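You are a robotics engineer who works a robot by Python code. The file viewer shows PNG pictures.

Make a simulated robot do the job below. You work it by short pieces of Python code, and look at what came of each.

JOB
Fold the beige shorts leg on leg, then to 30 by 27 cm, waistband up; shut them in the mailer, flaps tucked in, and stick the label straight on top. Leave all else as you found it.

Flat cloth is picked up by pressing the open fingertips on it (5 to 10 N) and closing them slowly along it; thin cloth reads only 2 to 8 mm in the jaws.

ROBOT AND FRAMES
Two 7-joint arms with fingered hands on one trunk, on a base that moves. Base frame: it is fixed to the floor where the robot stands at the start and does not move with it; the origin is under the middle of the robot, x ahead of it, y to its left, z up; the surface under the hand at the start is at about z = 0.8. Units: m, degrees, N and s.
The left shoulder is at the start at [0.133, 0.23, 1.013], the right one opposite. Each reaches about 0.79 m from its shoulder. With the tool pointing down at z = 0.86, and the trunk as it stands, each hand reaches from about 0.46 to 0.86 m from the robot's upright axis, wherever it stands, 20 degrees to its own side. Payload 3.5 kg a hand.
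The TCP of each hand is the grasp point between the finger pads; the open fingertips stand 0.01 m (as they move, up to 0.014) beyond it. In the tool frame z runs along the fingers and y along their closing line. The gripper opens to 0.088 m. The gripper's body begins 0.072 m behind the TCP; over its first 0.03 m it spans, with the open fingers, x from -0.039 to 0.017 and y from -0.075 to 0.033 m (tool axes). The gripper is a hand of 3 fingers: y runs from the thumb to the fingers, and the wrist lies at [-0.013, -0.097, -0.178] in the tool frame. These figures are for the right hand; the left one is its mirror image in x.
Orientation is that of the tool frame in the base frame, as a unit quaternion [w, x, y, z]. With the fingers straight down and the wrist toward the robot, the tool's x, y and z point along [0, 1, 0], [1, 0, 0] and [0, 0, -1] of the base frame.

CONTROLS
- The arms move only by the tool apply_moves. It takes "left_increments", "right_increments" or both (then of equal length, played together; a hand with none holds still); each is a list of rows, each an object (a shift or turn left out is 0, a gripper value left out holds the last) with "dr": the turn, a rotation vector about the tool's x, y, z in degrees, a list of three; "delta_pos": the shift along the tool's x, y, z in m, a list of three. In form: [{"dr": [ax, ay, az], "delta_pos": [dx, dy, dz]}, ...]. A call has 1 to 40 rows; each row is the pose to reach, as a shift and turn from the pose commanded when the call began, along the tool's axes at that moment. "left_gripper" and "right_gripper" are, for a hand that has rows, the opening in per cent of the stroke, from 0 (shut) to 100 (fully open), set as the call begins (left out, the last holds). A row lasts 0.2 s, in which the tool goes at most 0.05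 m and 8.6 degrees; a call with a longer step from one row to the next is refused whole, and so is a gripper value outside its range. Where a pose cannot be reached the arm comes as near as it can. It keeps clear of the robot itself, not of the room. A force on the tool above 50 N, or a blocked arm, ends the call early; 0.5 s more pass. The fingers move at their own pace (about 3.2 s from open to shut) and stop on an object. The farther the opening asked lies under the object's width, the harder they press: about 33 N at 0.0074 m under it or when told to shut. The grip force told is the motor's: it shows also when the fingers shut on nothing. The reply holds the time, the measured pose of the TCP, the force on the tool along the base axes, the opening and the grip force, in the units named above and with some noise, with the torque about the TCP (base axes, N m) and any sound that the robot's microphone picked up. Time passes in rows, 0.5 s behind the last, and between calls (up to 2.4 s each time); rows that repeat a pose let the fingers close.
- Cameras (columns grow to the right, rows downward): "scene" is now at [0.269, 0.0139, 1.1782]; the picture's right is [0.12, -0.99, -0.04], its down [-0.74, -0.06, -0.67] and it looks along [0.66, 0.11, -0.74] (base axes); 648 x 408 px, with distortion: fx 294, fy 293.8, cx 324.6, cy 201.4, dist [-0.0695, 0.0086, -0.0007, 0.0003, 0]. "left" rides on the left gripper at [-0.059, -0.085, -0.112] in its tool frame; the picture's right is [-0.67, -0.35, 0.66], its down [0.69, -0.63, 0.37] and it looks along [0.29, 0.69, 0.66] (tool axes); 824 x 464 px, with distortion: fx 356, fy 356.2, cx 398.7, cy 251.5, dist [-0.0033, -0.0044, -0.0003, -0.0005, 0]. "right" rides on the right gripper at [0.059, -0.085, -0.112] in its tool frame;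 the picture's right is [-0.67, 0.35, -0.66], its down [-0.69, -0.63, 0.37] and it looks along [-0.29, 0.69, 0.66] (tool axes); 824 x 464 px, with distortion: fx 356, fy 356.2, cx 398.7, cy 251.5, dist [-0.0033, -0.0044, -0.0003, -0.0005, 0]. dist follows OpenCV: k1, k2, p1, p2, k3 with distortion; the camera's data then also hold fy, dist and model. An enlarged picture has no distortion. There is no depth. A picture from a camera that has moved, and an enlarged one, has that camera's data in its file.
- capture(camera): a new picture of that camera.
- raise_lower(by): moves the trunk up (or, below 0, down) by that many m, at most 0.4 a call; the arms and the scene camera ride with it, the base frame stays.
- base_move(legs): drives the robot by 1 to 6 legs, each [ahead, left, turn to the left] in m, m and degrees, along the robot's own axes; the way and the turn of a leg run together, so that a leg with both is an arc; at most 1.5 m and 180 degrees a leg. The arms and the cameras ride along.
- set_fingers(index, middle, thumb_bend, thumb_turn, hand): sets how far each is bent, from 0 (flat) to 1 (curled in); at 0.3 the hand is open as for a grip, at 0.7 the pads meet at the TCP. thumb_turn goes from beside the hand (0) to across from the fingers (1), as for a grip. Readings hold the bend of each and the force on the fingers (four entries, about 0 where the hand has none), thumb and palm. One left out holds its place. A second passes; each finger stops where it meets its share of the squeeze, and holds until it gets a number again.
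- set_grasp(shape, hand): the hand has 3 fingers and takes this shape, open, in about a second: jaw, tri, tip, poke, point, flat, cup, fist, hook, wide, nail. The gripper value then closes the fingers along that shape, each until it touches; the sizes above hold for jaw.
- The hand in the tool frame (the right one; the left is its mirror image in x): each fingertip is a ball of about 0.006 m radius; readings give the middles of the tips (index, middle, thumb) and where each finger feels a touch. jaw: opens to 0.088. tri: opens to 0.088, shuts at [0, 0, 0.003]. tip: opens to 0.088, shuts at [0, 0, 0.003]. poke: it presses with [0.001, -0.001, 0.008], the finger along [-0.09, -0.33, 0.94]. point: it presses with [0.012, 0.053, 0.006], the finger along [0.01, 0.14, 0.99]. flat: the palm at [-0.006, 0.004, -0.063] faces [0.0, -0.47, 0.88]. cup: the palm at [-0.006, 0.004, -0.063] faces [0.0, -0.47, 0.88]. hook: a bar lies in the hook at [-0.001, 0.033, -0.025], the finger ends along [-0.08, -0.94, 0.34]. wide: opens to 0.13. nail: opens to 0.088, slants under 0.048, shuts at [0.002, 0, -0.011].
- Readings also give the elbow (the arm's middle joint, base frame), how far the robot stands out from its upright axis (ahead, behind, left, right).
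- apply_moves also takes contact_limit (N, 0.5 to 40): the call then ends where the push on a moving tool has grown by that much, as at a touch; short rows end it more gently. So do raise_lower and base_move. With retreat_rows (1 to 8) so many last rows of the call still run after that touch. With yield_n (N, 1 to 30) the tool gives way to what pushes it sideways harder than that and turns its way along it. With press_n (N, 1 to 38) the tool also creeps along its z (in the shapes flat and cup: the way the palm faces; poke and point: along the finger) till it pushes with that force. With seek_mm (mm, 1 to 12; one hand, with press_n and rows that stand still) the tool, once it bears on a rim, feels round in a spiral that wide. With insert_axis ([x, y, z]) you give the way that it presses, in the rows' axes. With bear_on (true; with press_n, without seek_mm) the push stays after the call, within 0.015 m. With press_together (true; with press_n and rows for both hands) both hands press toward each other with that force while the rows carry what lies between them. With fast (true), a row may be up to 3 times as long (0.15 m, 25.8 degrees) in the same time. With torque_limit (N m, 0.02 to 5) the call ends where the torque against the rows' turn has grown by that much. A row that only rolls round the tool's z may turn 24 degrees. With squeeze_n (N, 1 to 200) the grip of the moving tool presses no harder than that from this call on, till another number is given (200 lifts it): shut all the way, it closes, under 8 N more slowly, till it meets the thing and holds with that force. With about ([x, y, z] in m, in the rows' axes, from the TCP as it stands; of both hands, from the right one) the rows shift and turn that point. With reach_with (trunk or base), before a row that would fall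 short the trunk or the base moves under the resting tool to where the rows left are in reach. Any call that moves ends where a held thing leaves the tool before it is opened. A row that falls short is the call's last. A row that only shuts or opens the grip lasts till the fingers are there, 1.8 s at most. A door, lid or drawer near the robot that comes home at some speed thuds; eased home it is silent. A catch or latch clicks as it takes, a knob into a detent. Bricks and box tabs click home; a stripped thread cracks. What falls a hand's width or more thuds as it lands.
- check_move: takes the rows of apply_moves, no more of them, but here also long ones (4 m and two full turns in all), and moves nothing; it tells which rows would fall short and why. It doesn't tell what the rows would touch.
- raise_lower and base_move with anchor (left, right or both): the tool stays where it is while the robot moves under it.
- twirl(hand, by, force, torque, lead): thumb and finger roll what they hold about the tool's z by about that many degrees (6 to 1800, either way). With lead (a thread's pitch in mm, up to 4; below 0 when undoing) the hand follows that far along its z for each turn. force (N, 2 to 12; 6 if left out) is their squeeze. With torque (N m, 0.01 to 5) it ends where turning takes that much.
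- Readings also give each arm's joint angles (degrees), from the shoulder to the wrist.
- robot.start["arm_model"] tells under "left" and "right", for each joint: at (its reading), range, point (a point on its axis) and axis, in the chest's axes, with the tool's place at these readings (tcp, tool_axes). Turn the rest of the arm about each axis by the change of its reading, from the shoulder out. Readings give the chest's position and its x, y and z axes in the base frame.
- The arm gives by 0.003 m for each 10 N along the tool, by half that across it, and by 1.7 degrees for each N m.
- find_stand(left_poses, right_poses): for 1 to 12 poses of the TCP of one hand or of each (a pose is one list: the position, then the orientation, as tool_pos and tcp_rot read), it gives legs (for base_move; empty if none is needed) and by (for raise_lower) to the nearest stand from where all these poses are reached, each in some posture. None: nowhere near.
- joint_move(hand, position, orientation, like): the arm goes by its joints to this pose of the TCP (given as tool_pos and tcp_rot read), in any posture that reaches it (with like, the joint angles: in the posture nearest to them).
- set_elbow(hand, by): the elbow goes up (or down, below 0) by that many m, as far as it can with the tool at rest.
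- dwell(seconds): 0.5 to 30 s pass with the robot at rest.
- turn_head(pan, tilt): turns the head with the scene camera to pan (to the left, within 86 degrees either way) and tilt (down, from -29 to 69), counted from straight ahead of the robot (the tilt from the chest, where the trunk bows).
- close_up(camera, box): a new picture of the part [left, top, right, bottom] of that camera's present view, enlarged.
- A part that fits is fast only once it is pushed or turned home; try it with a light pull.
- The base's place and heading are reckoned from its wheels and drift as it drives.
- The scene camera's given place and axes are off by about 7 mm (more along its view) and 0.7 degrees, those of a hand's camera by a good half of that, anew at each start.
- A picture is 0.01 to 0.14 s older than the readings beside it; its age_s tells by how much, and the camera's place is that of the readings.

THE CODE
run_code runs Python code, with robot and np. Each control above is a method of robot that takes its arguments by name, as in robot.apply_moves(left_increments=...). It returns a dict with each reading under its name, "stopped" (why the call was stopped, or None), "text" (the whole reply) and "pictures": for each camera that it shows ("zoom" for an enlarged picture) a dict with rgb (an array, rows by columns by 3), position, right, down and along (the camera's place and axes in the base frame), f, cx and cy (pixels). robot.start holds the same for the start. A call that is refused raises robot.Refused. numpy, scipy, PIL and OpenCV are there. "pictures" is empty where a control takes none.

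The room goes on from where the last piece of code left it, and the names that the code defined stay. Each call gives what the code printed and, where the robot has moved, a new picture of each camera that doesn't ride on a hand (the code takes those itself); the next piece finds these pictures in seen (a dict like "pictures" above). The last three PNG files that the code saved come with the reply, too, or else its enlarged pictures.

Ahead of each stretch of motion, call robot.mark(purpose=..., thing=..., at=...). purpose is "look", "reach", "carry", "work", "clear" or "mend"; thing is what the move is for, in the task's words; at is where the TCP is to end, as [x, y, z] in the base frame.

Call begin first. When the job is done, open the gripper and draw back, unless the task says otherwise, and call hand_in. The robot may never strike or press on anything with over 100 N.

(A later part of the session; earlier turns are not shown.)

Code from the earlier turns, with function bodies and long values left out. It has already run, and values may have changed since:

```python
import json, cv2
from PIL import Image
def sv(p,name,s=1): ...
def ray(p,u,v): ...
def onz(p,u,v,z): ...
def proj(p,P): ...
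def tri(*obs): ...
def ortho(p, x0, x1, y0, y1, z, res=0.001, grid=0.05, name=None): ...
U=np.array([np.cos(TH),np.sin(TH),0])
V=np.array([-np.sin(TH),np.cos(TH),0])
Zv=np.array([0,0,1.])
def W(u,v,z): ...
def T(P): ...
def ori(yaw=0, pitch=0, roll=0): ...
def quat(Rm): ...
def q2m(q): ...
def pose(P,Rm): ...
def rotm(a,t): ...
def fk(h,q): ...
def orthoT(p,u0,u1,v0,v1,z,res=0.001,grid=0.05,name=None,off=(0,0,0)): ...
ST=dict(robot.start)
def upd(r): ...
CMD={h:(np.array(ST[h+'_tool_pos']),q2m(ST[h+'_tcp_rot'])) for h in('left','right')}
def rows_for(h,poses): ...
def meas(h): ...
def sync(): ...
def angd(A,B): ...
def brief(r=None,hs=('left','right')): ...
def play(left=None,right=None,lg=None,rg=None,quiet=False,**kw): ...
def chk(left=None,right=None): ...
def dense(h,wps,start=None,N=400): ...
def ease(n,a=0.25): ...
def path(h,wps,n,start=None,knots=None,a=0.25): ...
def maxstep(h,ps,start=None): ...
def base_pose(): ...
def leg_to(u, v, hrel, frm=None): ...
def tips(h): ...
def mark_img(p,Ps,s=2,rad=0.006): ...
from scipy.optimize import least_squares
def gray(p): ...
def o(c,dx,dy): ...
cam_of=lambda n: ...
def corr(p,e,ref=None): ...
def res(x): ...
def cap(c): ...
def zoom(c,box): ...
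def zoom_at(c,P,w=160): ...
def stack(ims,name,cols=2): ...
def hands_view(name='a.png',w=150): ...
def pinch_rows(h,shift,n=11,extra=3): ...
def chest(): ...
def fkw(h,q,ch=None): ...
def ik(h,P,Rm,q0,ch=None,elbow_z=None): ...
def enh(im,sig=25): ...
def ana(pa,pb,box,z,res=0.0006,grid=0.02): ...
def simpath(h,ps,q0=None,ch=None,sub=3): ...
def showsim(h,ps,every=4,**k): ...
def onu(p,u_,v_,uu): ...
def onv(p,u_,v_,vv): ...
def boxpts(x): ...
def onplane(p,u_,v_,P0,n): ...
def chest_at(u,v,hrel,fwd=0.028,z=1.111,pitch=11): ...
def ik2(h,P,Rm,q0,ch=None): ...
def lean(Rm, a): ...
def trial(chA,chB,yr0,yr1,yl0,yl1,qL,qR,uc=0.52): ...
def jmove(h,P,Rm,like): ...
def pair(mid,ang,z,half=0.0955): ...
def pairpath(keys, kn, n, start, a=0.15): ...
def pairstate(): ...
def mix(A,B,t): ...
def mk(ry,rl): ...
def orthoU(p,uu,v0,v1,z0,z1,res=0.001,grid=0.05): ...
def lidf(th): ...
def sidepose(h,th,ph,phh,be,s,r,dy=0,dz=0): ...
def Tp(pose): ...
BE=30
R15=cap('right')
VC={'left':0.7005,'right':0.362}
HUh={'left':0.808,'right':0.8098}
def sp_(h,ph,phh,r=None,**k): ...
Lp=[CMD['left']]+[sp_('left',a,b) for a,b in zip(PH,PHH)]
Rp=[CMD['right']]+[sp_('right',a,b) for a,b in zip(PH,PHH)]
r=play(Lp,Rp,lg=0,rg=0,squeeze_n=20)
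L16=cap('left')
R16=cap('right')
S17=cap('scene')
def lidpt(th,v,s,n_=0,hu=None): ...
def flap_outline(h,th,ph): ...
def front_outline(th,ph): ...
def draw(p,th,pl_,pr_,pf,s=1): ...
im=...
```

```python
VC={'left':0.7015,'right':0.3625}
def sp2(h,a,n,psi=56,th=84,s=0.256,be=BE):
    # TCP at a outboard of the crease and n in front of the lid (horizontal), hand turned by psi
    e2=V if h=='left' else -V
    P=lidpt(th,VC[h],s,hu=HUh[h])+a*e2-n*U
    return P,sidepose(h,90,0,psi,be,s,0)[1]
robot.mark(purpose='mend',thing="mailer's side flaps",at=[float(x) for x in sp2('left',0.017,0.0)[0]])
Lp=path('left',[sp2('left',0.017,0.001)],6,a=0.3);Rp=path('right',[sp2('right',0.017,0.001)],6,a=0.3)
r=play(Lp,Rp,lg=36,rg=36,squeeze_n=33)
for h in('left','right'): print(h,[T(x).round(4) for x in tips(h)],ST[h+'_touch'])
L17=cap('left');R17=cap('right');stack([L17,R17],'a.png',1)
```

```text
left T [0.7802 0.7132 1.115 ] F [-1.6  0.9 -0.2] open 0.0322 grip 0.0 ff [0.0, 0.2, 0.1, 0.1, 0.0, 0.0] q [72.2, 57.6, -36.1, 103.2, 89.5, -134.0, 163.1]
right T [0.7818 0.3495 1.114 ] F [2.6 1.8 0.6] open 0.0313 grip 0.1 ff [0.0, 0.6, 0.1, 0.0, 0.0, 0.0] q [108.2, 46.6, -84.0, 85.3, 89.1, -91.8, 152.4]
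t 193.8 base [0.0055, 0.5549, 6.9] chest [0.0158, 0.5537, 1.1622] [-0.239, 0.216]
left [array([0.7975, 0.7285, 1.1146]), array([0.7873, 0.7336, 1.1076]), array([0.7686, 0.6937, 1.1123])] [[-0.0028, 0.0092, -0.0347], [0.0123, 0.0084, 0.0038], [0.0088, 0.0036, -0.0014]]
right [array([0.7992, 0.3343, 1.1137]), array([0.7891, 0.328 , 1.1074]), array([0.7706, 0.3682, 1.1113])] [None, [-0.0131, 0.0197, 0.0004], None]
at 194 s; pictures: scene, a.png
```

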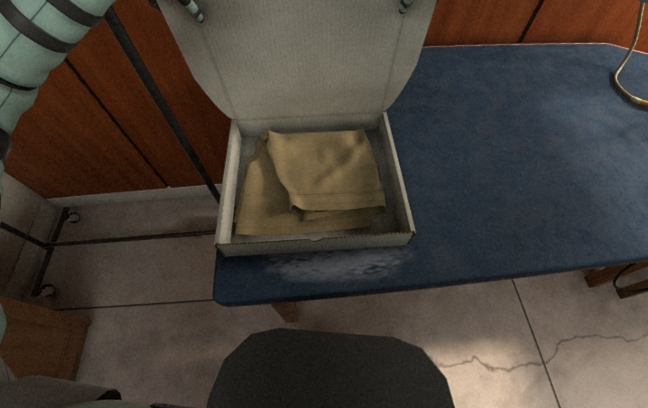

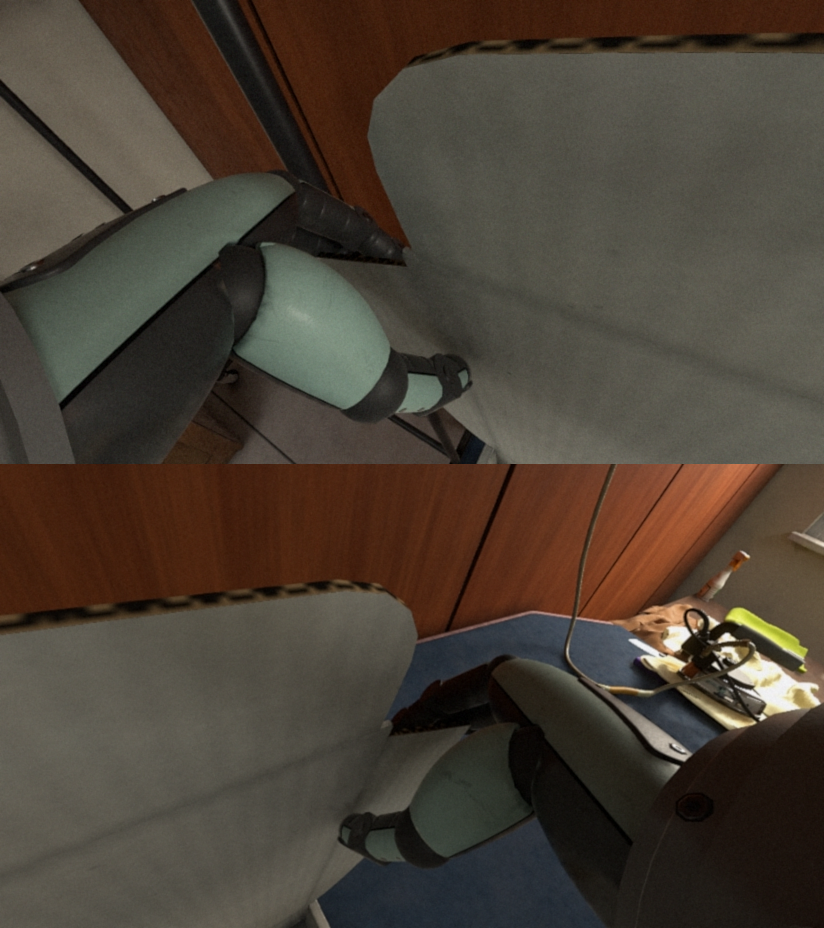

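```python
sync()
an=[(0.017,0.001),(0.019,0.002),(0.019,0.004),(0.019,0.006),(0.019,0.008),(0.019,0.010),(0.019,0.012),(0.019,0.012)]
Lp=[sp2('left',a,n) for a,n in an];Rp=[sp2('right',a,n) for a,n in an]
robot.mark(purpose='work',thing="mailer's side flaps",at=[float(x) for x in Lp[-1][0]])
r=play(Lp,Rp,lg=0,rg=0,squeeze_n=33)
for h in('left','right'): print(h,[T(x).round(4) for x in tips(h)],ST[h+'_touch'],ST[h+'_fingertips'],T(ST[h+'_moment']))
L17=cap('left');R17=cap('right');S17=cap('scene')
def fit_th(p_,h,px):
    return least_squares(lambda x:proj(p_,lidpt(x[0],x[1],0.309))[0]-np.array(px),[85,VC[h]]).x
stack([L17,R17],'a.png',1)
```

```text
left T [0.7688 0.7199 1.1148] F [-0.8  0.5  3. ] open 0.0081 grip 33.2 ff [13.6, 8.1, 0.0, 0.1, 22.0, 0.0] q [70.8, 60.1, -35.7, 106.8, 91.0, -134.1, 164.7]
right T [0.7706 0.3441 1.1147] F [2.4 4.4 1.1] open 0.0159 grip 23.3 ff [8.5, 1.1, 0.0, 0.0, 8.7, 0.0] q [108.4, 48.7, -84.2, 88.8, 89.8, -93.0, 154.4]
t 195.9 base [0.0055, 0.5548, 6.9] chest [0.0159, 0.5536, 1.1622] [-0.239, 0.216]
left [array([0.7705, 0.7154, 1.116 ]), array([0.7715, 0.7342, 1.1096]), array([0.7623, 0.7157, 1.1123])] [[-0.0021, -0.0023, 0.0001], [0.0102, 0.011, 0.0012], [0.0004, -0.0041, 0.0015]] [[-0.004, -0.0028, 0.0009], [0.0077, 0.0133, 0.0016], [0.0039, -0.0072, 0.0006]] [-0.1118  0.2784 -0.42  ]
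right [array([0.7748, 0.3447, 1.1148]), array([0.7751, 0.324 , 1.1083]), array([0.7644, 0.3509, 1.1125])] [[0.0006, 0.0001, 0.0013], [-0.0125, 0.0159, 0.0015], [0.001, -0.0064, 0.0017]] [[0.0034, 0.0018, 0.0019], [-0.0096, 0.0192, 0.0018], [-0.0023, -0.0091, 0.0012]] [ 0.2265  0.3431 -0.32  ]
at 196 s; pictures: scene, a.png
```

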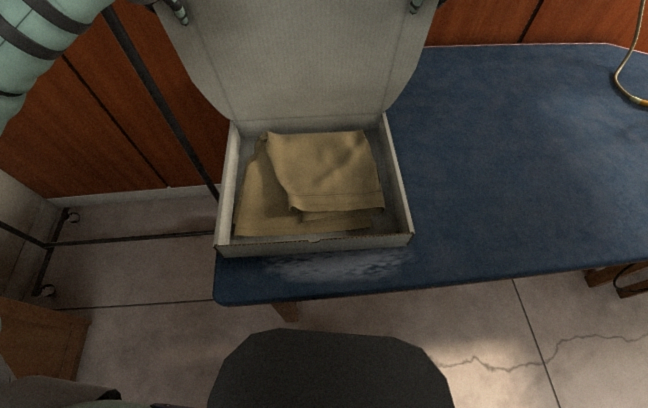

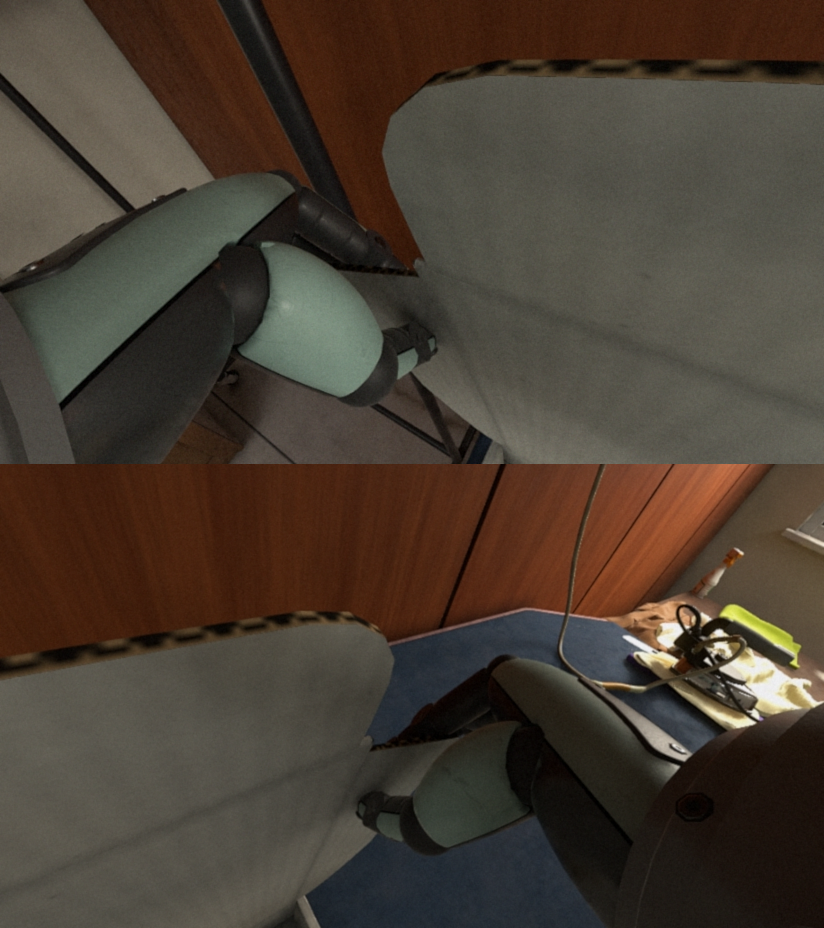

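```python
zl=zoom('left',[310,220,470,310]);zr=zoom('right',[330,235,490,325])
stack([zl,zr],'a.png',2)
zs=zoom('scene',[130,0,470,214]);sv(zs,'b.png',1.6)
```

```text
at 196 s; pictures: a.png, b.png
```

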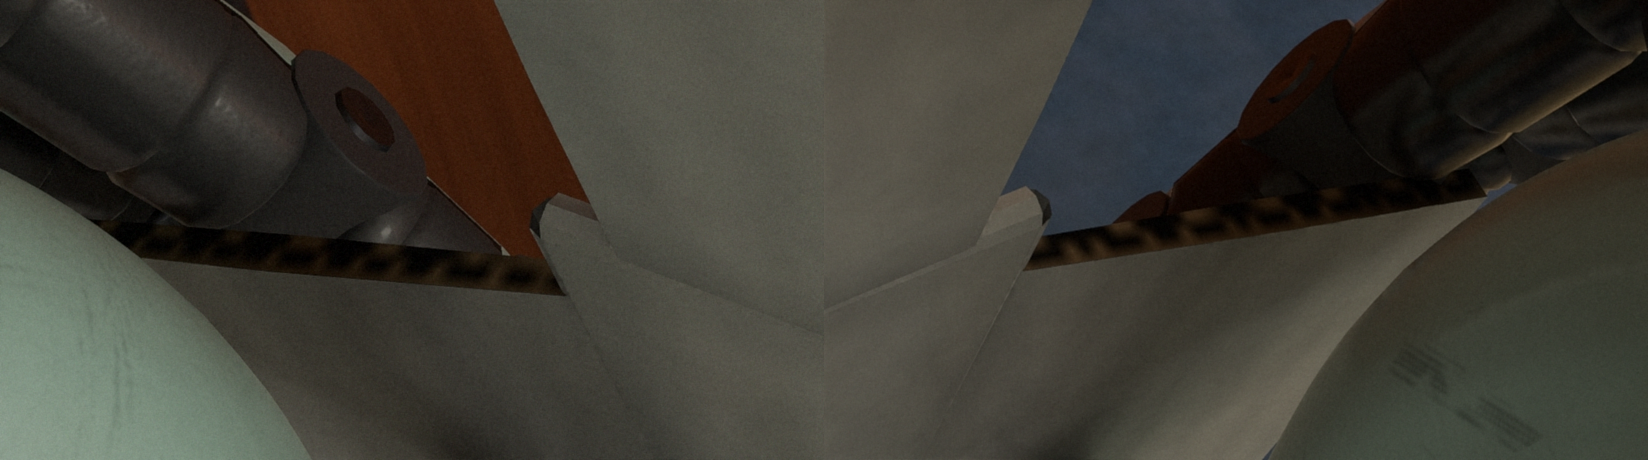

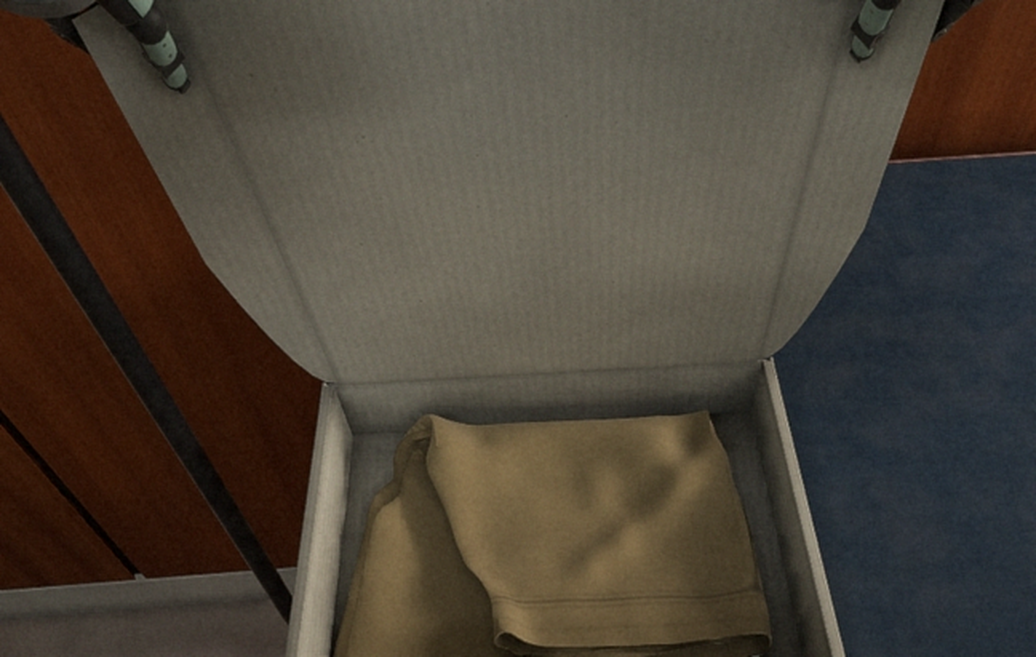

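```python
def fit_flap(p_,h,pc,pa,pb):
    e2=V if h=='left' else -V
    s=least_squares(lambda x:proj(p_,lidpt(x[0],x[1],0.3085,0.0015,hu=HUh[h]))[0]-np.array(pc),[84,VC[h]]).x
    th,v=s;e1,n=lidf(th)
    o,ra=ray(p_,*pa);o,rb=ray(p_,*pb);N=np.cross(ra,rb);N/=np.linalg.norm(N)
    from scipy.optimize import brentq
    g=lambda ph:N@(-0.018*e1+0.047*(np.cos(ph)*e2+np.sin(ph)*n))
    return th,v,np.degrees(brentq(g,-0.8,1.0))
print(fit_flap(zl,'left',(537,232),(565,294),(150,258)))
print(fit_flap(zr,'right',(219,222),(202,269),(661,197)))
print('first pinch',fit_flap(L16,'left',(436,270),(436,284),(358,279)),fit_flap(R16,'right',(373,283),(371,294),(445,285)))
print('flat',fit_flap(R15,'right',(326,205),(324,220),(430,303)))
```

```text
(np.float64(81.43736963303546), np.float64(0.7065338226023985), np.float64(5.297356458918861))
(np.float64(81.75311046680014), np.float64(0.36442297029780013), np.float64(3.1704500734171446))
first pinch (np.float64(83.83247073932797), np.float64(0.7034565992701647), np.float64(7.054315026536666)) (np.float64(84.01972153888174), np.float64(0.3621179192312878), np.float64(4.857072618115566))
flat (np.float64(89.73584891044314), np.float64(0.3611300704583976), np.float64(-0.6597379372339439))
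at 196 s; pictures: none, as the robot has not moved
```

```python
VC={'left':0.7045,'right':0.3655};HUh={'left':0.807,'right':0.8095}
LAM=30
def forkR(h,chi,lam=LAM):
    return lean(ori(-(90+chi) if h=='left' else (90+chi),0),lam)
def tool_tips(h,d):
    sx=-1 if h=='left' else 1
    return np.array([[sx*0.005,d/2,0.002],[-sx*0.009,d/2,0.003],[0,-d/2,0.001]])
from scipy.optimize import brentq
def fork(h,ph,d,r=0.034,s=0.268,b=None,th=86,gap=0.0,chi=None,lam=LAM):
    e1,n=lidf(th);e2=V if h=='left' else -V
    p=np.radians(ph);f=np.cos(p)*e2+np.sin(p)*n;m=-np.sin(p)*e2+np.cos(p)*n
    if b is None: b=np.interp(ph,[0,60],[0.016,0.009])
    C=lidpt(th,VC[h],s,hu=HUh[h]);Pt=C+r*f-b*m
    tt=tool_tips(h,d)
    g=lambda c:(Pt+forkR(h,c,lam)@(tt[1]-tt[2])-C)@n-0.0075-gap
    if chi is None: chi=brentq(g,-70,70)
    R_=forkR(h,chi,lam);P=Pt-R_@tt[2]
    Pm=P+R_@tt[1]-C
    return (P,R_),chi,np.array([Pm@e2,Pm@n,Pm@e1+s])
for ph,d in [(0,0.075),(15,0.075),(30,0.075),(45,0.075),(60,0.075),(60,0.06),(80,0.06),(100,0.06),(110,0.06),(110,0.075)]:
    a,c,m=fork('left',ph,d);print(ph,d,T(a[0]).round(3),round(c,1),m.round(3))
F0={h:fork(h,0,0.075,b=0.023,gap=0.002) for h in('left','right')};print(F0['left'][1:],F0['right'][1:])
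sync()
PP={}
for h in('left','right'):
    e2=V if h=='left' else -V
    p0,R0_=CMD[h];P1,R1_=F0[h][0]
    sg=1 if h=='left' else -1
    hold=[(p0+Zv*0.001*i,R0_) for i in range(2)]
    w1=(p0-R0_[:,2]*0.05+e2*0.006,R0_)
    w2=(W(0.715,VC[h]+sg*0.05,1.20),lean(ori(sg*10,0,0),12))
    w3=(W(0.725,VC[h]+sg*0.03,1.19),lean(ori(-sg*65,0),24))
    w4=(P1-R1_[:,2]*0.055,forkR(h,F0[h][1]-8))
    PP[h]=hold+path(h,[w1,w2,w3,w4,(P1,R1_)],38,start=hold[-1],knots=[0,0.13,0.35,0.64,0.87,1],a=0.1)
    print(maxstep(h,PP[h]))
t=chk(PP['left'],PP['right'])
showsim('left',PP['left'],4);showsim('right',PP['right'],4);
```

```text
0 0.075 [0.789 0.705 1.121] 27.9 [-0.037  0.008  0.254]
15 0.075 [0.783 0.705 1.123] 18.2 [-0.038  0.007  0.26 ]
30 0.075 [0.777 0.703 1.125] 8.7 [-0.04   0.008  0.265]
45 0.075 [0.771 0.699 1.128] 0.0 [-0.043  0.008  0.27 ]
60 0.075 [0.767 0.692 1.129] -7.3 [-0.048  0.007  0.274]
60 0.06 [0.767 0.7   1.129] -9.2 [-0.033  0.007  0.274]
80 0.06 [0.764 0.691 1.131] -17.0 [-0.04   0.008  0.278]
100 0.06 [0.762 0.679 1.132] -20.7 [-0.05   0.008  0.279]
110 0.06 [0.762 0.673 1.132] -20.7 [-0.056  0.008  0.279]
110 0.075 [0.762 0.665 1.132] -16.3 [-0.073  0.008  0.279]
(36.28901961277332, array([-0.0318,  0.0095,  0.2499])) (36.28901961277335, array([-0.0318,  0.0095,  0.2499]))
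(np.float64(0.0126), np.float64(7.35))
(np.float64(0.0126), np.float64(7.35))
left hand would fall short: row 36, 37, 38, 39, 40 (row 36: the arm would meet the robot's body; short by 0.003 m and 108.0 degrees; another posture of the arm reaches the last pose; with reach_with the robot looks for a place from which the rows are in reach)
right hand would fall short: row 35, 36, 37, 38, 39, 40 (row 35: joint 5, 7 at its end (1 is at the shoulder); short by 0.003 m and 123.0 degrees; the last pose is in reach with the trunk moved by -0.05 m; with reach_with the robot looks for a place from which the rows are in reach)
l 3 [  71.   61.  -35.  106.   92. -134.  164.] elbow [0.496 0.925 1.15 ] wrist [0.627 0.701 1.273] err 0.000
l 7 [  74.   66.  -34.  109.  100. -138.  165.] elbow [0.486 0.94  1.174] wrist [0.609 0.717 1.306] err 0.000
l 11 [  73.   67.  -25.  111.  102. -137.  134.] elbow [0.479 0.949 1.175] wrist [0.589 0.738 1.337] err 0.000
l 15 [  70.   64.  -17.  110.  102. -136.  103.] elbow [0.482 0.945 1.163] wrist [0.582 0.753 1.353] err 0.000
l 19 [  62.   56.   -1.  110.   98. -126.   63.] elbow [0.487 0.931 1.113] wrist [0.583 0.791 1.344] err 0.000
l 23 [  61.   50.    7.  104.  107. -124.   29.] elbow [0.495 0.91  1.092] wrist [0.607 0.819 1.34 ] err 0.000
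l 27 [  65.   47.    6.   93.  120. -131.    5.] elbow [0.509 0.891 1.102] wrist [0.647 0.823 1.345] err 0.000
l 31 [  73.   44.   -1.   79.  131. -142.  -14.] elbow [0.526 0.864 1.129] wrist [0.698 0.801 1.35 ] err 0.000
l 35 [  78.   41.   -5.   67.  136. -152.  -28.] elbow [0.535 0.842 1.143] wrist [0.739 0.784 1.338] err 0.000
l 39 [  77.   37.   -2.   62.  130. -155.  -35.] elbow [0.539 0.823 1.13 ] wrist [0.761 0.779 1.307] err 0.000
r 3 [109.  49. -84.  88.  91. -93. 153.] elbow [0.435 0.152 1.274] wrist [0.63  0.364 1.273] err 0.000
r 7 [112.  54. -83.  92.  95. -96. 151.] elbow [0.418 0.137 1.291] wrist [0.612 0.348 1.307] err 0.000
r 11 [112.  59. -78.  95.  95. -93. 121.] elbow [0.401 0.118 1.298] wrist [0.59  0.331 1.337] err 0.000
r 15 [110.  61. -74.  96.  96. -89.  90.] elbow [0.394 0.107 1.295] wrist [0.582 0.316 1.353] err 0.000
r 19 [102.  64. -65.  97.  96. -72.  51.] elbow [0.386 0.085 1.268] wrist [0.583 0.279 1.344] err 0.000
r 23 [ 96.  62. -57.  90. 110. -67.   7.] elbow [0.395 0.084 1.242] wrist [0.607 0.251 1.34 ] err 0.000
r 27 [ 95.  54. -52.  77. 127. -80. -27.] elbow [0.422 0.112 1.229] wrist [0.648 0.247 1.345] err 0.000
r 31 [100.  42. -52.  56. 138. -99. -51.] elbow [0.456 0.172 1.235] wrist [0.7   0.269 1.35 ] err 0.000
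r 35 [ 105.   29.  -52.   32.  141. -114.  -71.] elbow [0.474 0.238 1.244] wrist [0.741 0.286 1.337] err 0.000
r 39 [ 104.   25.  -54.   25.  140. -113.  -80.] elbow [0.479 0.259 1.233] wrist [0.756 0.292 1.304] err 0.008
at 196 s; pictures: scene
```

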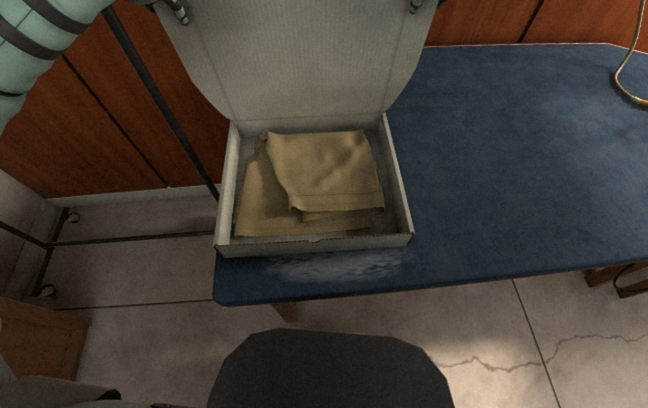

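```python
C0,CR0=chest();print(T(C0),base_pose())
for h in('left','right'):
    print(h,[T(x).round(3) for x in fkw(h,np.array(ST[h+'_joint angles']))[2][:2]])
b=base_pose()
for lam,dz,fw,pt in [(30,0,0.010,7.3),(36,0,0.010,7.3),(33,0.08,-0.008,2.5)]:
    ch=chest_at(b[0],b[1],b[2],fw,1.162+dz,pt)
    print('---',lam,dz)
    for h in('left','right'):
        e2=V if h=='left' else -V;sg=1 if h=='left' else -1
        p0,R0_=CMD[h];(P1,R1_),c0,_=fork(h,0,0.075,b=0.023,gap=0.002,lam=lam)
        st=(p0+Zv*0.08,R0_)
        w2=(W(0.72,VC[h]+sg*0.04,1.20),lean(ori(sg*10,0,0),14))
        w3=(W(0.725,VC[h]+sg*0.02,1.19),lean(ori(-sg*65,0),lam-5))
        w4=(P1-R1_[:,2]*0.055,forkR(h,c0-8,lam))
        ps=[st]+path(h,[w2,w3,w4,(P1,R1_)],27,start=st,knots=[0,0.25,0.58,0.85,1],a=0.1)+[fork(h,a,0.075,lam=lam)[0] for a in (0,15,30,45,60,80,100,110)]
        showsim(h,ps,9,ch=ch);x=simpath(h,ps,ch=ch)[27];print(x[0].round(0),x[3])
```

```text
[0.1586 0.5306 1.1622] [ 0.1489  0.5345 -8.1   ]
left [array([0.217, 0.696, 1.158]), array([0.246, 0.756, 1.168])]
right [array([0.17 , 0.353, 1.158]), array([0.183, 0.291, 1.18 ])]
--- 30 0
l 8 [  68.   61.  -14.  111.   98. -134.   97.] elbow [0.491 0.936 1.146] wrist [0.58  0.75  1.347] err 0.000
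l 17 [  65.   47.    5.   96.  118. -128.    6.] elbow [0.509 0.892 1.1  ] wrist [0.642 0.816 1.343] err 0.000
l 26 [  77.   38.   -3.   63.  131. -153.  -35.] elbow [0.539 0.831 1.133] wrist [0.757 0.78  1.313] err 0.000
l 35 [  61.   28.    9.   98.   95. -125.   -3.] elbow [0.513 0.817 1.037] wrist [0.66  0.762 1.278] err 0.000
[  77.   38.   -3.   62.  130. -153.  -36.] 4.512693470649744e-13
r 8 [109.  61. -72.  97.  92. -85.  85.] elbow [0.395 0.108 1.288] wrist [0.58  0.32  1.347] err 0.000
r 17 [ 95.  55. -53.  79. 126. -77. -25.] elbow [0.419 0.112 1.23 ] wrist [0.642 0.254 1.343] err 0.000
r 26 [ 111.   15.  -54.    2.  140. -118.  -90.] elbow [0.474 0.322 1.257] wrist [0.754 0.304 1.316] err 0.014
r 35 [110.  17. -71.   2. 159. -96. -57.] elbow [0.477 0.314 1.246] wrist [0.756 0.286 1.308] err 0.050
[ 113.   12.  -54.    2.  141. -119.  -94.] 0.04880395145096132
--- 36 0
l 8 [  68.   61.  -14.  112.   97. -134.   97.] elbow [0.491 0.936 1.145] wrist [0.579 0.749 1.345] err 0.000
l 17 [  62.   47.    6.  101.  113. -123.    0.] elbow [0.502 0.899 1.087] wrist [0.626 0.816 1.333] err 0.000
l 26 [  73.   40.   -4.   71.  126. -146.  -42.] elbow [0.533 0.843 1.118] wrist [0.74  0.778 1.307] err 0.000
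l 35 [  57.   29.    9.  103.   89. -118.   -8.] elbow [0.504 0.825 1.023] wrist [0.644 0.762 1.267] err 0.000
[  73.   39.   -3.   70.  125. -147.  -43.] 2.4808009876624027e-13
r 8 [109.  61. -72.  98.  91. -85.  86.] elbow [0.395 0.107 1.288] wrist [0.579 0.321 1.345] err 0.000
r 17 [ 94.  58. -54.  85. 121. -69. -28.] elbow [0.408 0.098 1.228] wrist [0.626 0.254 1.333] err 0.000
r 26 [ 101.   31.  -55.   38.  136. -106.  -81.] elbow [0.474 0.227 1.226] wrist [0.742 0.292 1.307] err 0.000
r 35 [ 91.  50. -59.  85. 102. -54. -22.] elbow [0.434 0.126 1.2  ] wrist [0.646 0.308 1.267] err 0.000
[ 101.   29.  -56.   35.  136. -106.  -83.] 3.4019010506366425e-11
--- 33 0.08
l 8 [  57.   66.  -27.  114.   81. -110.   91.] elbow [0.445 0.969 1.218] wrist [0.579 0.75  1.346] err 0.000
l 17 [ 50.  62. -16. 100. 108. -86. -17.] elbow [0.44  0.967 1.188] wrist [0.634 0.816 1.338] err 0.000
l 26 [  66.   47.  -27.   66.  121. -114.  -65.] elbow [0.502 0.88  1.202] wrist [0.748 0.779 1.31 ] err 0.000
l 35 [ 48.  49. -19.  98.  88. -77. -17.] elbow [0.457 0.924 1.137] wrist [0.652 0.762 1.273] err 0.000
[  67.   46.  -27.   64.  120. -114.  -66.] 2.8513209752826596e-13
r 8 [100.  58. -82.  99.  79. -73.  90.] elbow [0.385 0.109 1.35 ] wrist [0.579 0.32  1.346] err 0.000
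r 17 [ 88.  56. -67.  83. 122. -56. -37.] elbow [0.393 0.102 1.299] wrist [0.634 0.254 1.338] err 0.000
r 26 [  96.   19.  -63.   16.  141. -101.  -96.] elbow [0.465 0.282 1.284] wrist [0.751 0.291 1.31 ] err 0.000
r 35 [ 95.  16. -59.   6. 146. -85. -69.] elbow [0.465 0.296 1.28 ] wrist [0.751 0.273 1.294] err 0.053
[  97.   14.  -64.    6.  142. -103. -101.] 0.004376571401040526
at 196 s; pictures: none, as the robot has not moved
```

```python
LAM=37
def fork_(h,ph,d,**k):
    k.setdefault('lam',LAM);k.setdefault('th',85)
    k.setdefault('b',float(np.interp(ph,[0,60],[0.018,0.009])))
    return fork(h,ph,d,**k)
PP={}
for h in('left','right'):
    e2=V if h=='left' else -V;sg=1 if h=='left' else -1
    p0,R0_=CMD[h]
    hold=[(p0+U*0.001*i,R0_) for i in range(2)]
    w1=(p0-R0_[:,2]*0.05+e2*0.008,R0_)
    w2=(W(0.715,VC[h]+sg*0.05,1.195),lean(ori(sg*8,0,0),16))
    w3=(W(0.715,VC[h]+sg*0.022,1.185),lean(ori(-sg*75,0),32))
    PP[h]=hold+path(h,[w1,w2,w3],25,start=hold[-1],knots=[0,0.17,0.5,1],a=0.12)
    print(maxstep(h,PP[h]))
t=chk(PP['left'],PP['right'])
showsim('left',PP['left'],7);showsim('right',PP['right'],7);
if 'every' in t:
    robot.mark(purpose='mend',thing="mailer's side flaps",at=[float(x) for x in PP['left'][-1][0]])
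    r=play(PP['left'],PP['right'],lg=70,rg=70,squeeze_n=200)
    L18=cap('left');R18=cap('right');S18=cap('scene');stack([L18,R18],'a.png',1)
```

```text
(np.float64(0.0144), np.float64(7.35))
(np.float64(0.0145), np.float64(7.35))
every row is in reach
l 6 [  74.   66.  -34.  109.  100. -137.  165.] elbow [0.486 0.941 1.174] wrist [0.61  0.718 1.305] err 0.000
l 13 [  68.   66.  -17.  114.   97. -131.  107.] elbow [0.475 0.954 1.159] wrist [0.572 0.752 1.339] err 0.000
l 20 [  57.   56.    3.  112.   97. -114.   38.] elbow [0.475 0.941 1.096] wrist [0.577 0.807 1.329] err 0.000
l 26 [  59.   51.    6.  104.  113. -117.    1.] elbow [0.487 0.92  1.088] wrist [0.61  0.823 1.329] err 0.000
r 6 [112.  54. -83.  92.  95. -96. 151.] elbow [0.418 0.136 1.291] wrist [0.612 0.346 1.306] err 0.000
r 13 [110.  63. -75. 100.  90. -87.  98.] elbow [0.389 0.101 1.294] wrist [0.572 0.318 1.338] err 0.000
r 20 [100.  67. -65. 100.  95. -60.  28.] elbow [0.375 0.071 1.259] wrist [0.577 0.264 1.329] err 0.000
r 26 [ 94.  62. -57.  90. 120. -64. -25.] elbow [0.395 0.082 1.234] wrist [0.61  0.247 1.329] err 0.000
left T [0.7149 0.7268 1.1853] F [-1.8  1.1  1.6] open 0.0606 grip 0.0 ff [0.1, 0.0, 0.0, 0.1, 0.0, 0.1] q [58.5, 55.6, 3.0, 104.9, 114.2, -112.3, 0.0]
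right T [0.7145 0.3425 1.1853] F [1.1 0.4 2.4] open 0.0612 grip 0.1 ff [0.0, 0.0, 0.0, 0.0, 0.1, 0.0] q [94.0, 62.7, -56.2, 90.9, 120.8, -65.0, -25.0]
t 203.0 base [0.0055, 0.5548, 6.9] chest [0.0155, 0.5535, 1.1617] [-0.239, 0.216]
at 203 s; pictures: scene, a.png
```

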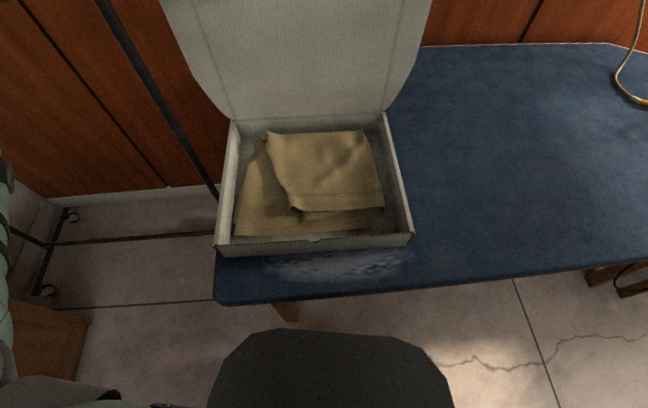

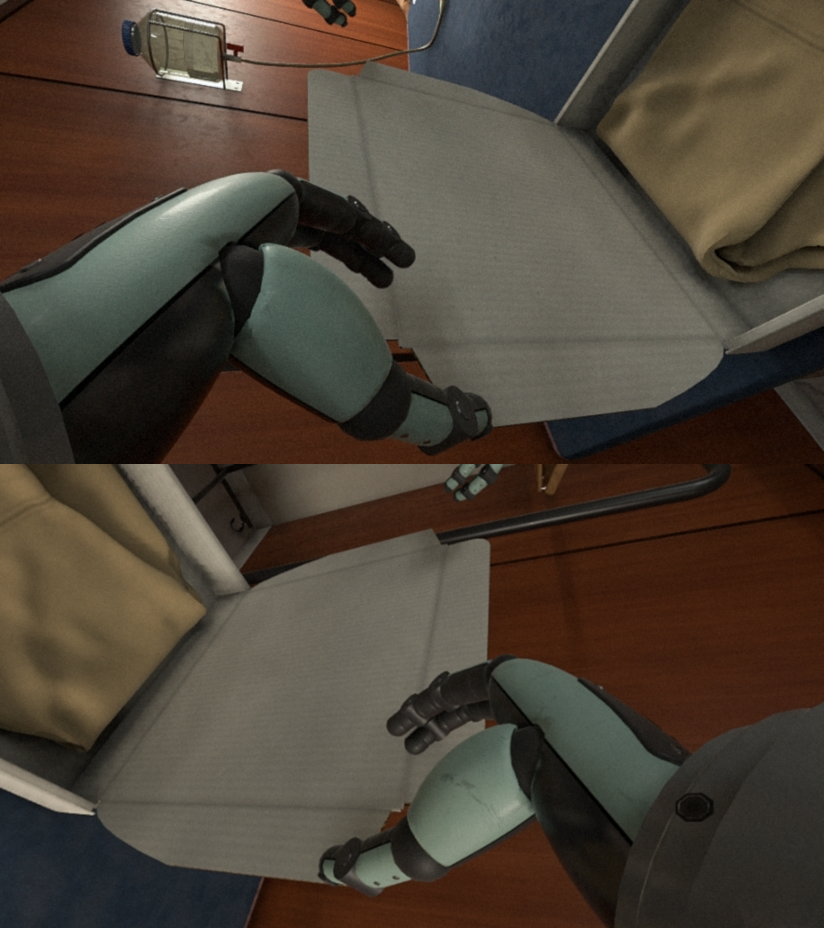

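```python
zA=zoom('left',[340,300,540,440]);zB=zoom('right',[390,40,510,110]);zC=zoom('left',[300,40,420,110]);zD=zoom('right',[290,310,490,440])
stack([zA,zB,zC,zD],'a.png',2)
```

```text
at 203 s; pictures: a.png
```

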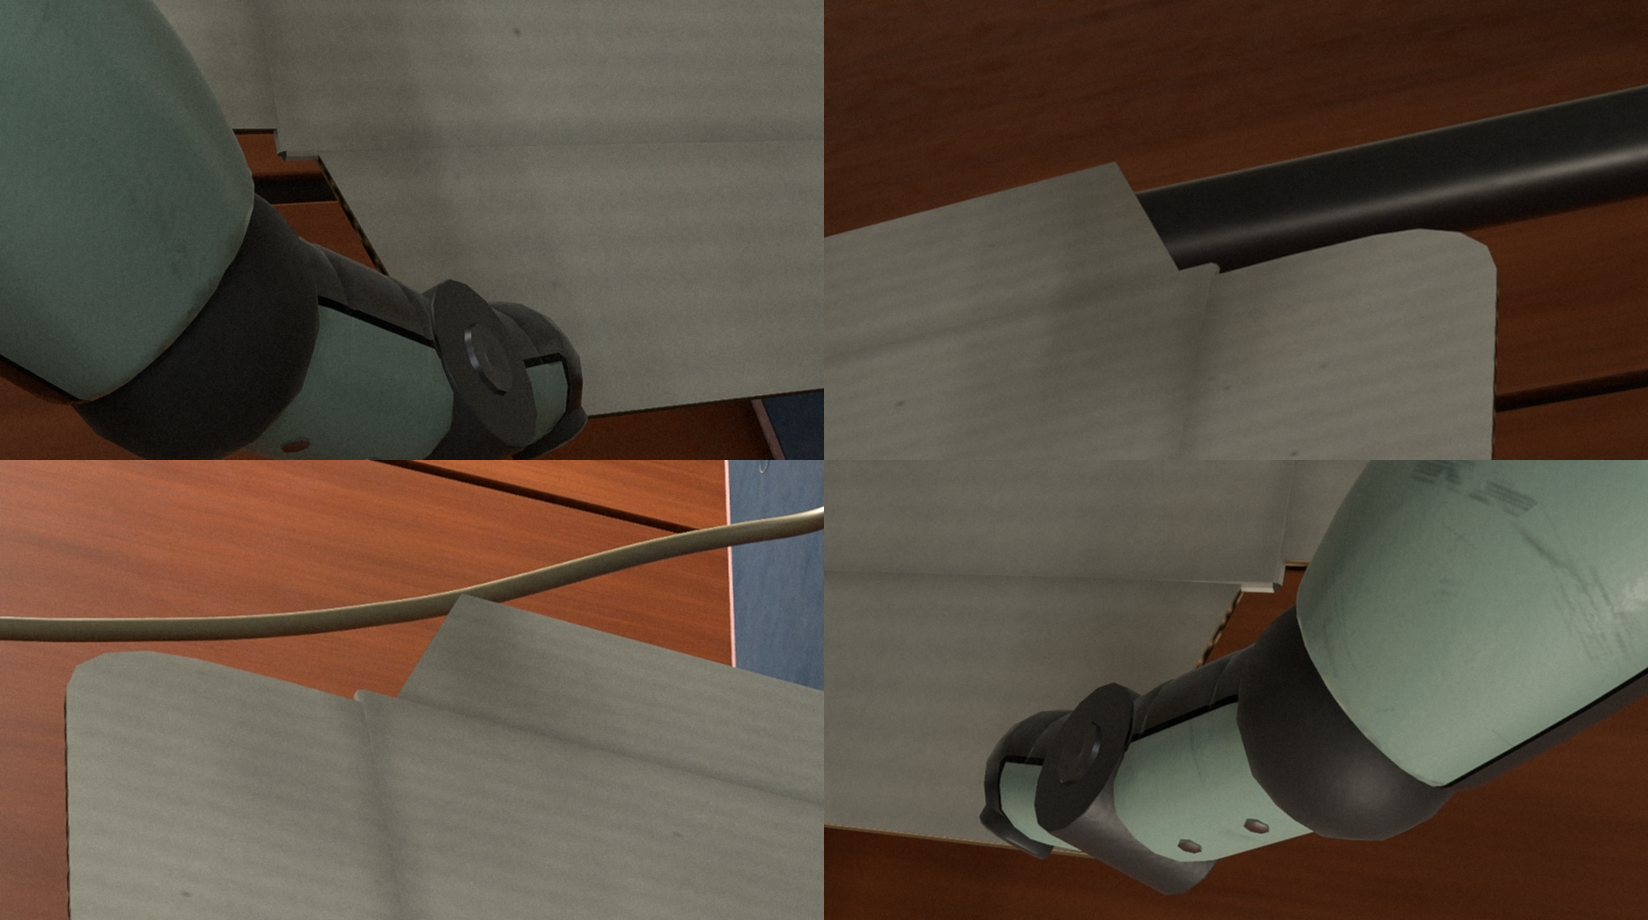

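```python
X1,e1_=tri((zA,283,154),(zB,1214-824,265));X2,e2_=tri((zC,360,693-460),(zD,1276-824,585-460))
print(T(X1).round(4),e1_,T(X2).round(4),e2_)
H1,e=tri((L18,724,350),(R18,247,590-464));print('hinge L',T(H1).round(4),e)
H2,e=tri((L18,556,124),(R18,96,811-464));print('hinge R',T(H2).round(4),e)
print(T(onu(zB,1115-824,163,T(X1)[0])).round(4),T(onu(zC,463,594-460,T(X2)[0])).round(4))
```

```text
[0.7892 0.7049 1.1679] [0.001, 0.001] [0.7912 0.364  1.1697] [0.002, 0.002]
hinge L [0.8028 0.7131 0.854 ] [0.0022, 0.0022]
hinge R [0.8056 0.3552 0.8589] [0.0007, 0.0007]
[0.7892 0.7573 1.142 ] [0.7912 0.3157 1.1475]
at 203 s; pictures: none, as the robot has not moved
```

```python
VC={'left':0.7045,'right':0.3645};HUh={'left':0.8055,'right':0.8075}
TH0=86.5
PP={};F0={}
for h in('left','right'):
    (P1,R1_),c0,m=fork_(h,0,0.074,b=0.024,gap=0.002,th=TH0);F0[h]=(P1,R1_);print(c0,m.round(3),T(P1).round(3))
    w4=(P1-R1_[:,2]*0.052,forkR(h,c0-7,LAM))
    PP[h]=path(h,[w4,(P1,R1_)],13,knots=[0,0.66,1],a=0.2)
    print(maxstep(h,PP[h]))
    e1,n=lidf(87);e2=V if h=='left' else -V;C=lidpt(87,VC[h],0,hu=HUh[h])
    for P,R_ in PP[h][5:]:
        tt=P+tool_tips(h,0.074)@R_.T-C
        print('  thumb a,n,s',np.array([tt[2]@e2,tt[2]@n,tt[2]@e1]).round(3),'middle',np.array([tt[1]@e2,tt[1]@n,tt[1]@e1]).round(3))
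t=chk(PP['left'],PP['right'])
showsim('left',PP['left'],7);showsim('right',PP['right'],7);
```

```text
40.76017662088628 [-0.028  0.009  0.243] [0.793 0.71  1.116]
(np.float64(0.0149), np.float64(6.82))
  thumb a,n,s [0.043 0.033 0.318] middle [-0.03   0.045  0.308]
  thumb a,n,s [0.04  0.023 0.314] middle [-0.031  0.041  0.3  ]
  thumb a,n,s [0.037 0.013 0.31 ] middle [-0.03   0.038  0.291]
  thumb a,n,s [0.036 0.004 0.304] middle [-0.029  0.032  0.282]
  thumb a,n,s [ 0.035 -0.004  0.293] middle [-0.029  0.026  0.271]
  thumb a,n,s [ 0.035 -0.013  0.281] middle [-0.028  0.019  0.258]
  thumb a,n,s [ 0.034 -0.019  0.272] middle [-0.028  0.014  0.248]
  thumb a,n,s [ 0.034 -0.022  0.268] middle [-0.028  0.012  0.243]
40.76017662088634 [-0.028  0.009  0.243] [0.795 0.359 1.116]
(np.float64(0.0149), np.float64(6.82))
  thumb a,n,s [0.043 0.034 0.318] middle [-0.03   0.045  0.308]
  thumb a,n,s [0.04  0.023 0.314] middle [-0.031  0.042  0.3  ]
  thumb a,n,s [0.037 0.013 0.31 ] middle [-0.03   0.038  0.291]
  thumb a,n,s [0.036 0.004 0.304] middle [-0.029  0.032  0.282]
  thumb a,n,s [ 0.035 -0.004  0.293] middle [-0.029  0.026  0.271]
  thumb a,n,s [ 0.035 -0.013  0.281] middle [-0.028  0.019  0.257]
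  thumb a,n,s [ 0.034 -0.019  0.272] middle [-0.028  0.014  0.248]
  thumb a,n,s [ 0.034 -0.022  0.268] middle [-0.028  0.012  0.243]
every row is in reach
l 6 [  72.   50.   -9.   83.  129. -132.  -32.] elbow [0.515 0.889 1.133] wrist [0.69  0.792 1.34 ] err 0.000
l 12 [  74.   43.  -10.   69.  125. -139.  -50.] elbow [0.53  0.852 1.127] wrist [0.744 0.776 1.302] err 0.000
r 6 [100.  44. -56.  61. 137. -95. -64.] elbow [0.45  0.162 1.236] wrist [0.692 0.277 1.34 ] err 0.000
r 12 [ 102.   30.  -57.   35.  136. -105.  -85.] elbow [0.476 0.233 1.227] wrist [0.746 0.293 1.302] err 0.000
at 203 s; pictures: scene
```

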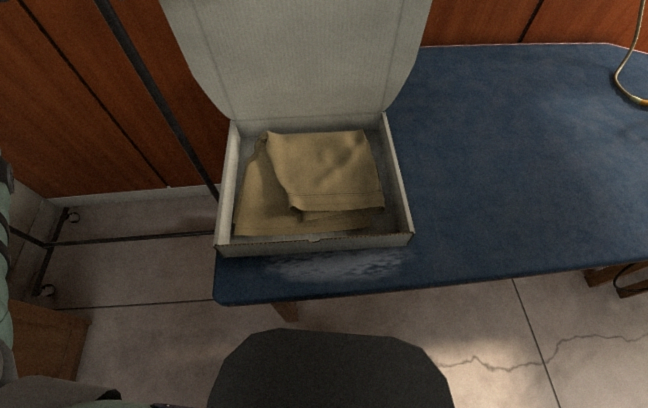

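```python
PP={}
for h in('left','right'):
    P1,R1_=F0[h]
    w4=(P1-R1_[:,2]*0.048+U*0.007+Zv*0.004,forkR(h,40.8-6,LAM))
    PP[h]=path(h,[w4,(P1,R1_)],13,knots=[0,0.66,1],a=0.2)
    print(maxstep(h,PP[h]))
t=chk(PP['left'],PP['right'])
if 'every' in t:
    robot.mark(purpose='reach',thing="mailer's side flaps",at=[float(x) for x in PP['left'][-1][0]])
    r=play(PP['left'],PP['right'])
    L19=cap('left');R19=cap('right');S19=cap('scene');stack([L19,R19],'a.png',1)
    print(ST['left_moment'],ST['right_moment'])
```

```text
(np.float64(0.0138), np.float64(6.96))
(np.float64(0.0138), np.float64(6.96))
every row is in reach
left T [0.7931 0.7112 1.1157] F [-0.9  0.5  2.8] open 0.0606 grip 0.1 ff [0.0, 0.0, 0.0, 0.0, 0.0, 0.0] q [73.7, 43.6, -10.2, 70.9, 126.0, -139.7, -48.6]
right T [0.7956 0.3578 1.1164] F [1.  1.1 4. ] open 0.0612 grip 0.0 ff [0.0, 0.1, 0.1, 0.0, 0.9, 0.1] q [101.0, 31.5, -55.9, 39.4, 135.1, -105.6, -82.8]
t 206.2 base [0.0055, 0.5549, 6.9] chest [0.016, 0.5538, 1.1616] [-0.239, 0.216]
[0.31, 0.27, -0.1] [-0.16, 0.21, -0.01]
at 206 s; pictures: scene, a.png
```

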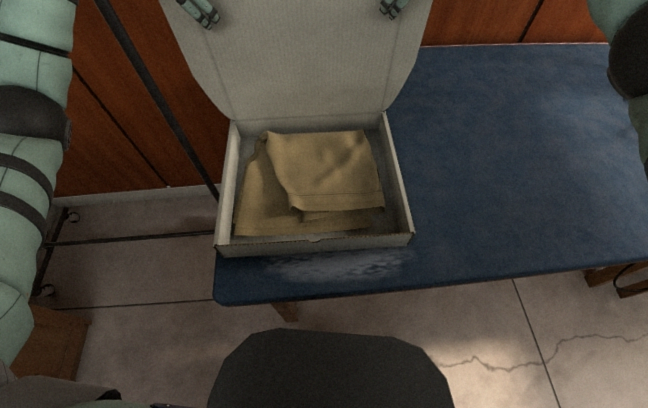

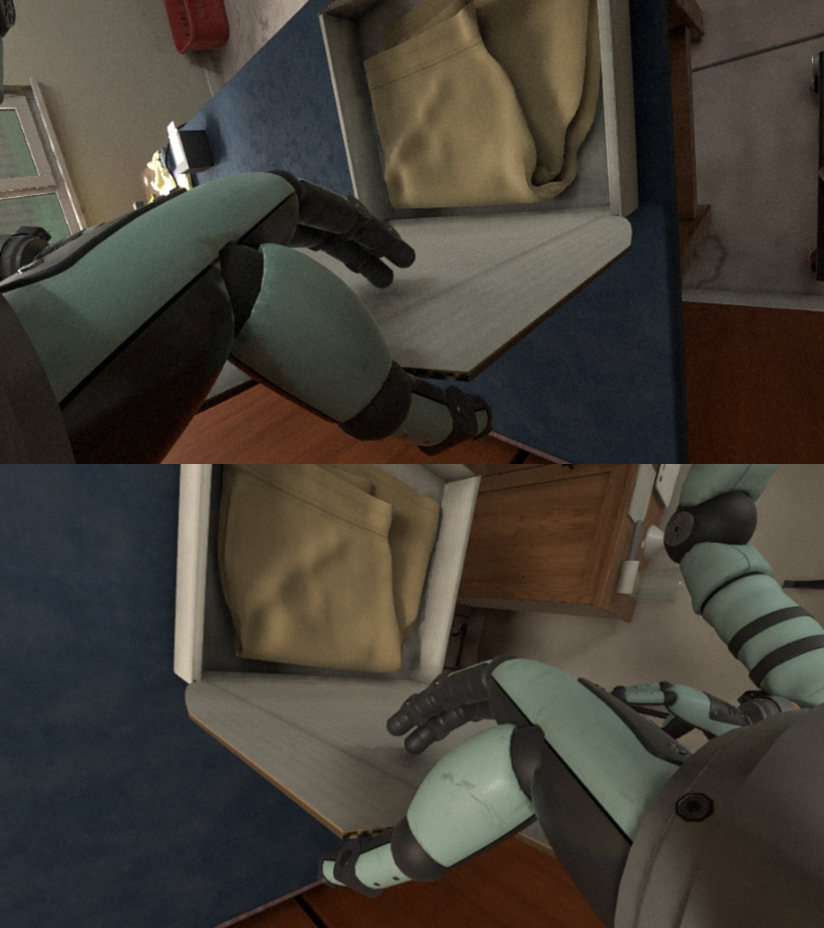

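```python
e=np.clip(ease(11,0.25),0,1)
PP={}
for h in('left','right'):
    out=[]
    for x in e:
        ph=np.interp(x,[0,0.15,1],[0,0,58]);b=np.interp(x,[0,0.15,1],[0.024,0.019,0.009]);gap=np.interp(x,[0,0.15,1],[0.002,0,0])
        out.append(fork_(h,ph,0.074,b=b,gap=gap,th=TH0)[0])
    PP[h]=out;print(maxstep(h,out))
t=chk(PP['left'],PP['right'])
showsim('left',PP['left'],6);showsim('right',PP['right'],6);
if 'every' in t:
    robot.mark(purpose='work',thing="mailer's side flaps",at=[float(x) for x in PP['left'][-1][0]])
    r=play(PP['left'],PP['right'])
    L19=cap('left');R19=cap('right');S19=cap('scene');stack([L19,R19],'a.png',1)
    print(ST['left_moment'],ST['right_moment'])
    for h in('left','right'): print(h,[T(x).round(4) for x in tips(h)],ST[h+'_touch'],ST[h+'_fingertips'])
```

```text
(np.float64(0.0044), np.float64(6.18))
(np.float64(0.0044), np.float64(6.18))
every row is in reach
l 5 [  63.   42.    0.   86.  111. -122.  -34.] elbow [0.512 0.871 1.08 ] wrist [0.698 0.797 1.286] err 0.000
l 10 [  58.   40.    4.   97.   99. -112.  -19.] elbow [0.499 0.873 1.049] wrist [0.661 0.791 1.272] err 0.000
r 5 [ 93.  43. -54.  64. 126. -80. -61.] elbow [0.452 0.154 1.2  ] wrist [0.7   0.272 1.285] err 0.000
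r 10 [ 89.  50. -56.  79. 114. -62. -40.] elbow [0.435 0.122 1.194] wrist [0.663 0.278 1.272] err 0.000
left T [0.7679 0.6944 1.131 ] F [0.7 6.4 3.1] open 0.0621 grip 1.0 ff [0.1, 3.3, 0.0, 0.1, 5.4, 0.0] q [57.5, 40.8, 3.5, 97.4, 100.7, -111.8, -18.5]
right T [0.7688 0.3735 1.1312] F [-0.3 -3.5  3.3] open 0.0597 grip 0.0 ff [0.0, 6.0, 0.0, 0.1, 4.2, 0.0] q [90.4, 51.0, -57.5, 79.8, 115.5, -60.7, -40.8]
t 208.9 base [0.0055, 0.5548, 6.9] chest [0.0148, 0.5531, 1.1628] [-0.239, 0.216]
[-0.11, 0.26, -0.55] [-0.3, 0.59, 0.19]
left [array([0.769 , 0.6597, 1.1278]), array([0.7796, 0.661 , 1.136 ]), array([0.7699, 0.7326, 1.1294])] [None, [0.011, 0.0348, 0.0098], [-0.001, -0.037, -0.02]] [[-0.0053, 0.0343, 0.0033], [0.0081, 0.0347, 0.0031], [0.0054, -0.0378, 0.0023]]
right [array([0.7702, 0.4103, 1.1286]), array([0.7825, 0.4053, 1.1378]), array([0.7654, 0.3382, 1.1246])] [None, [-0.0143, 0.0327, 0.0091], [0.0051, -0.0337, -0.0196]] [[0.0049, 0.0365, 0.0031], [-0.0109, 0.0334, 0.003], [0.0022, -0.0358, 0.0032]]
at 209 s; pictures: scene, a.png
```

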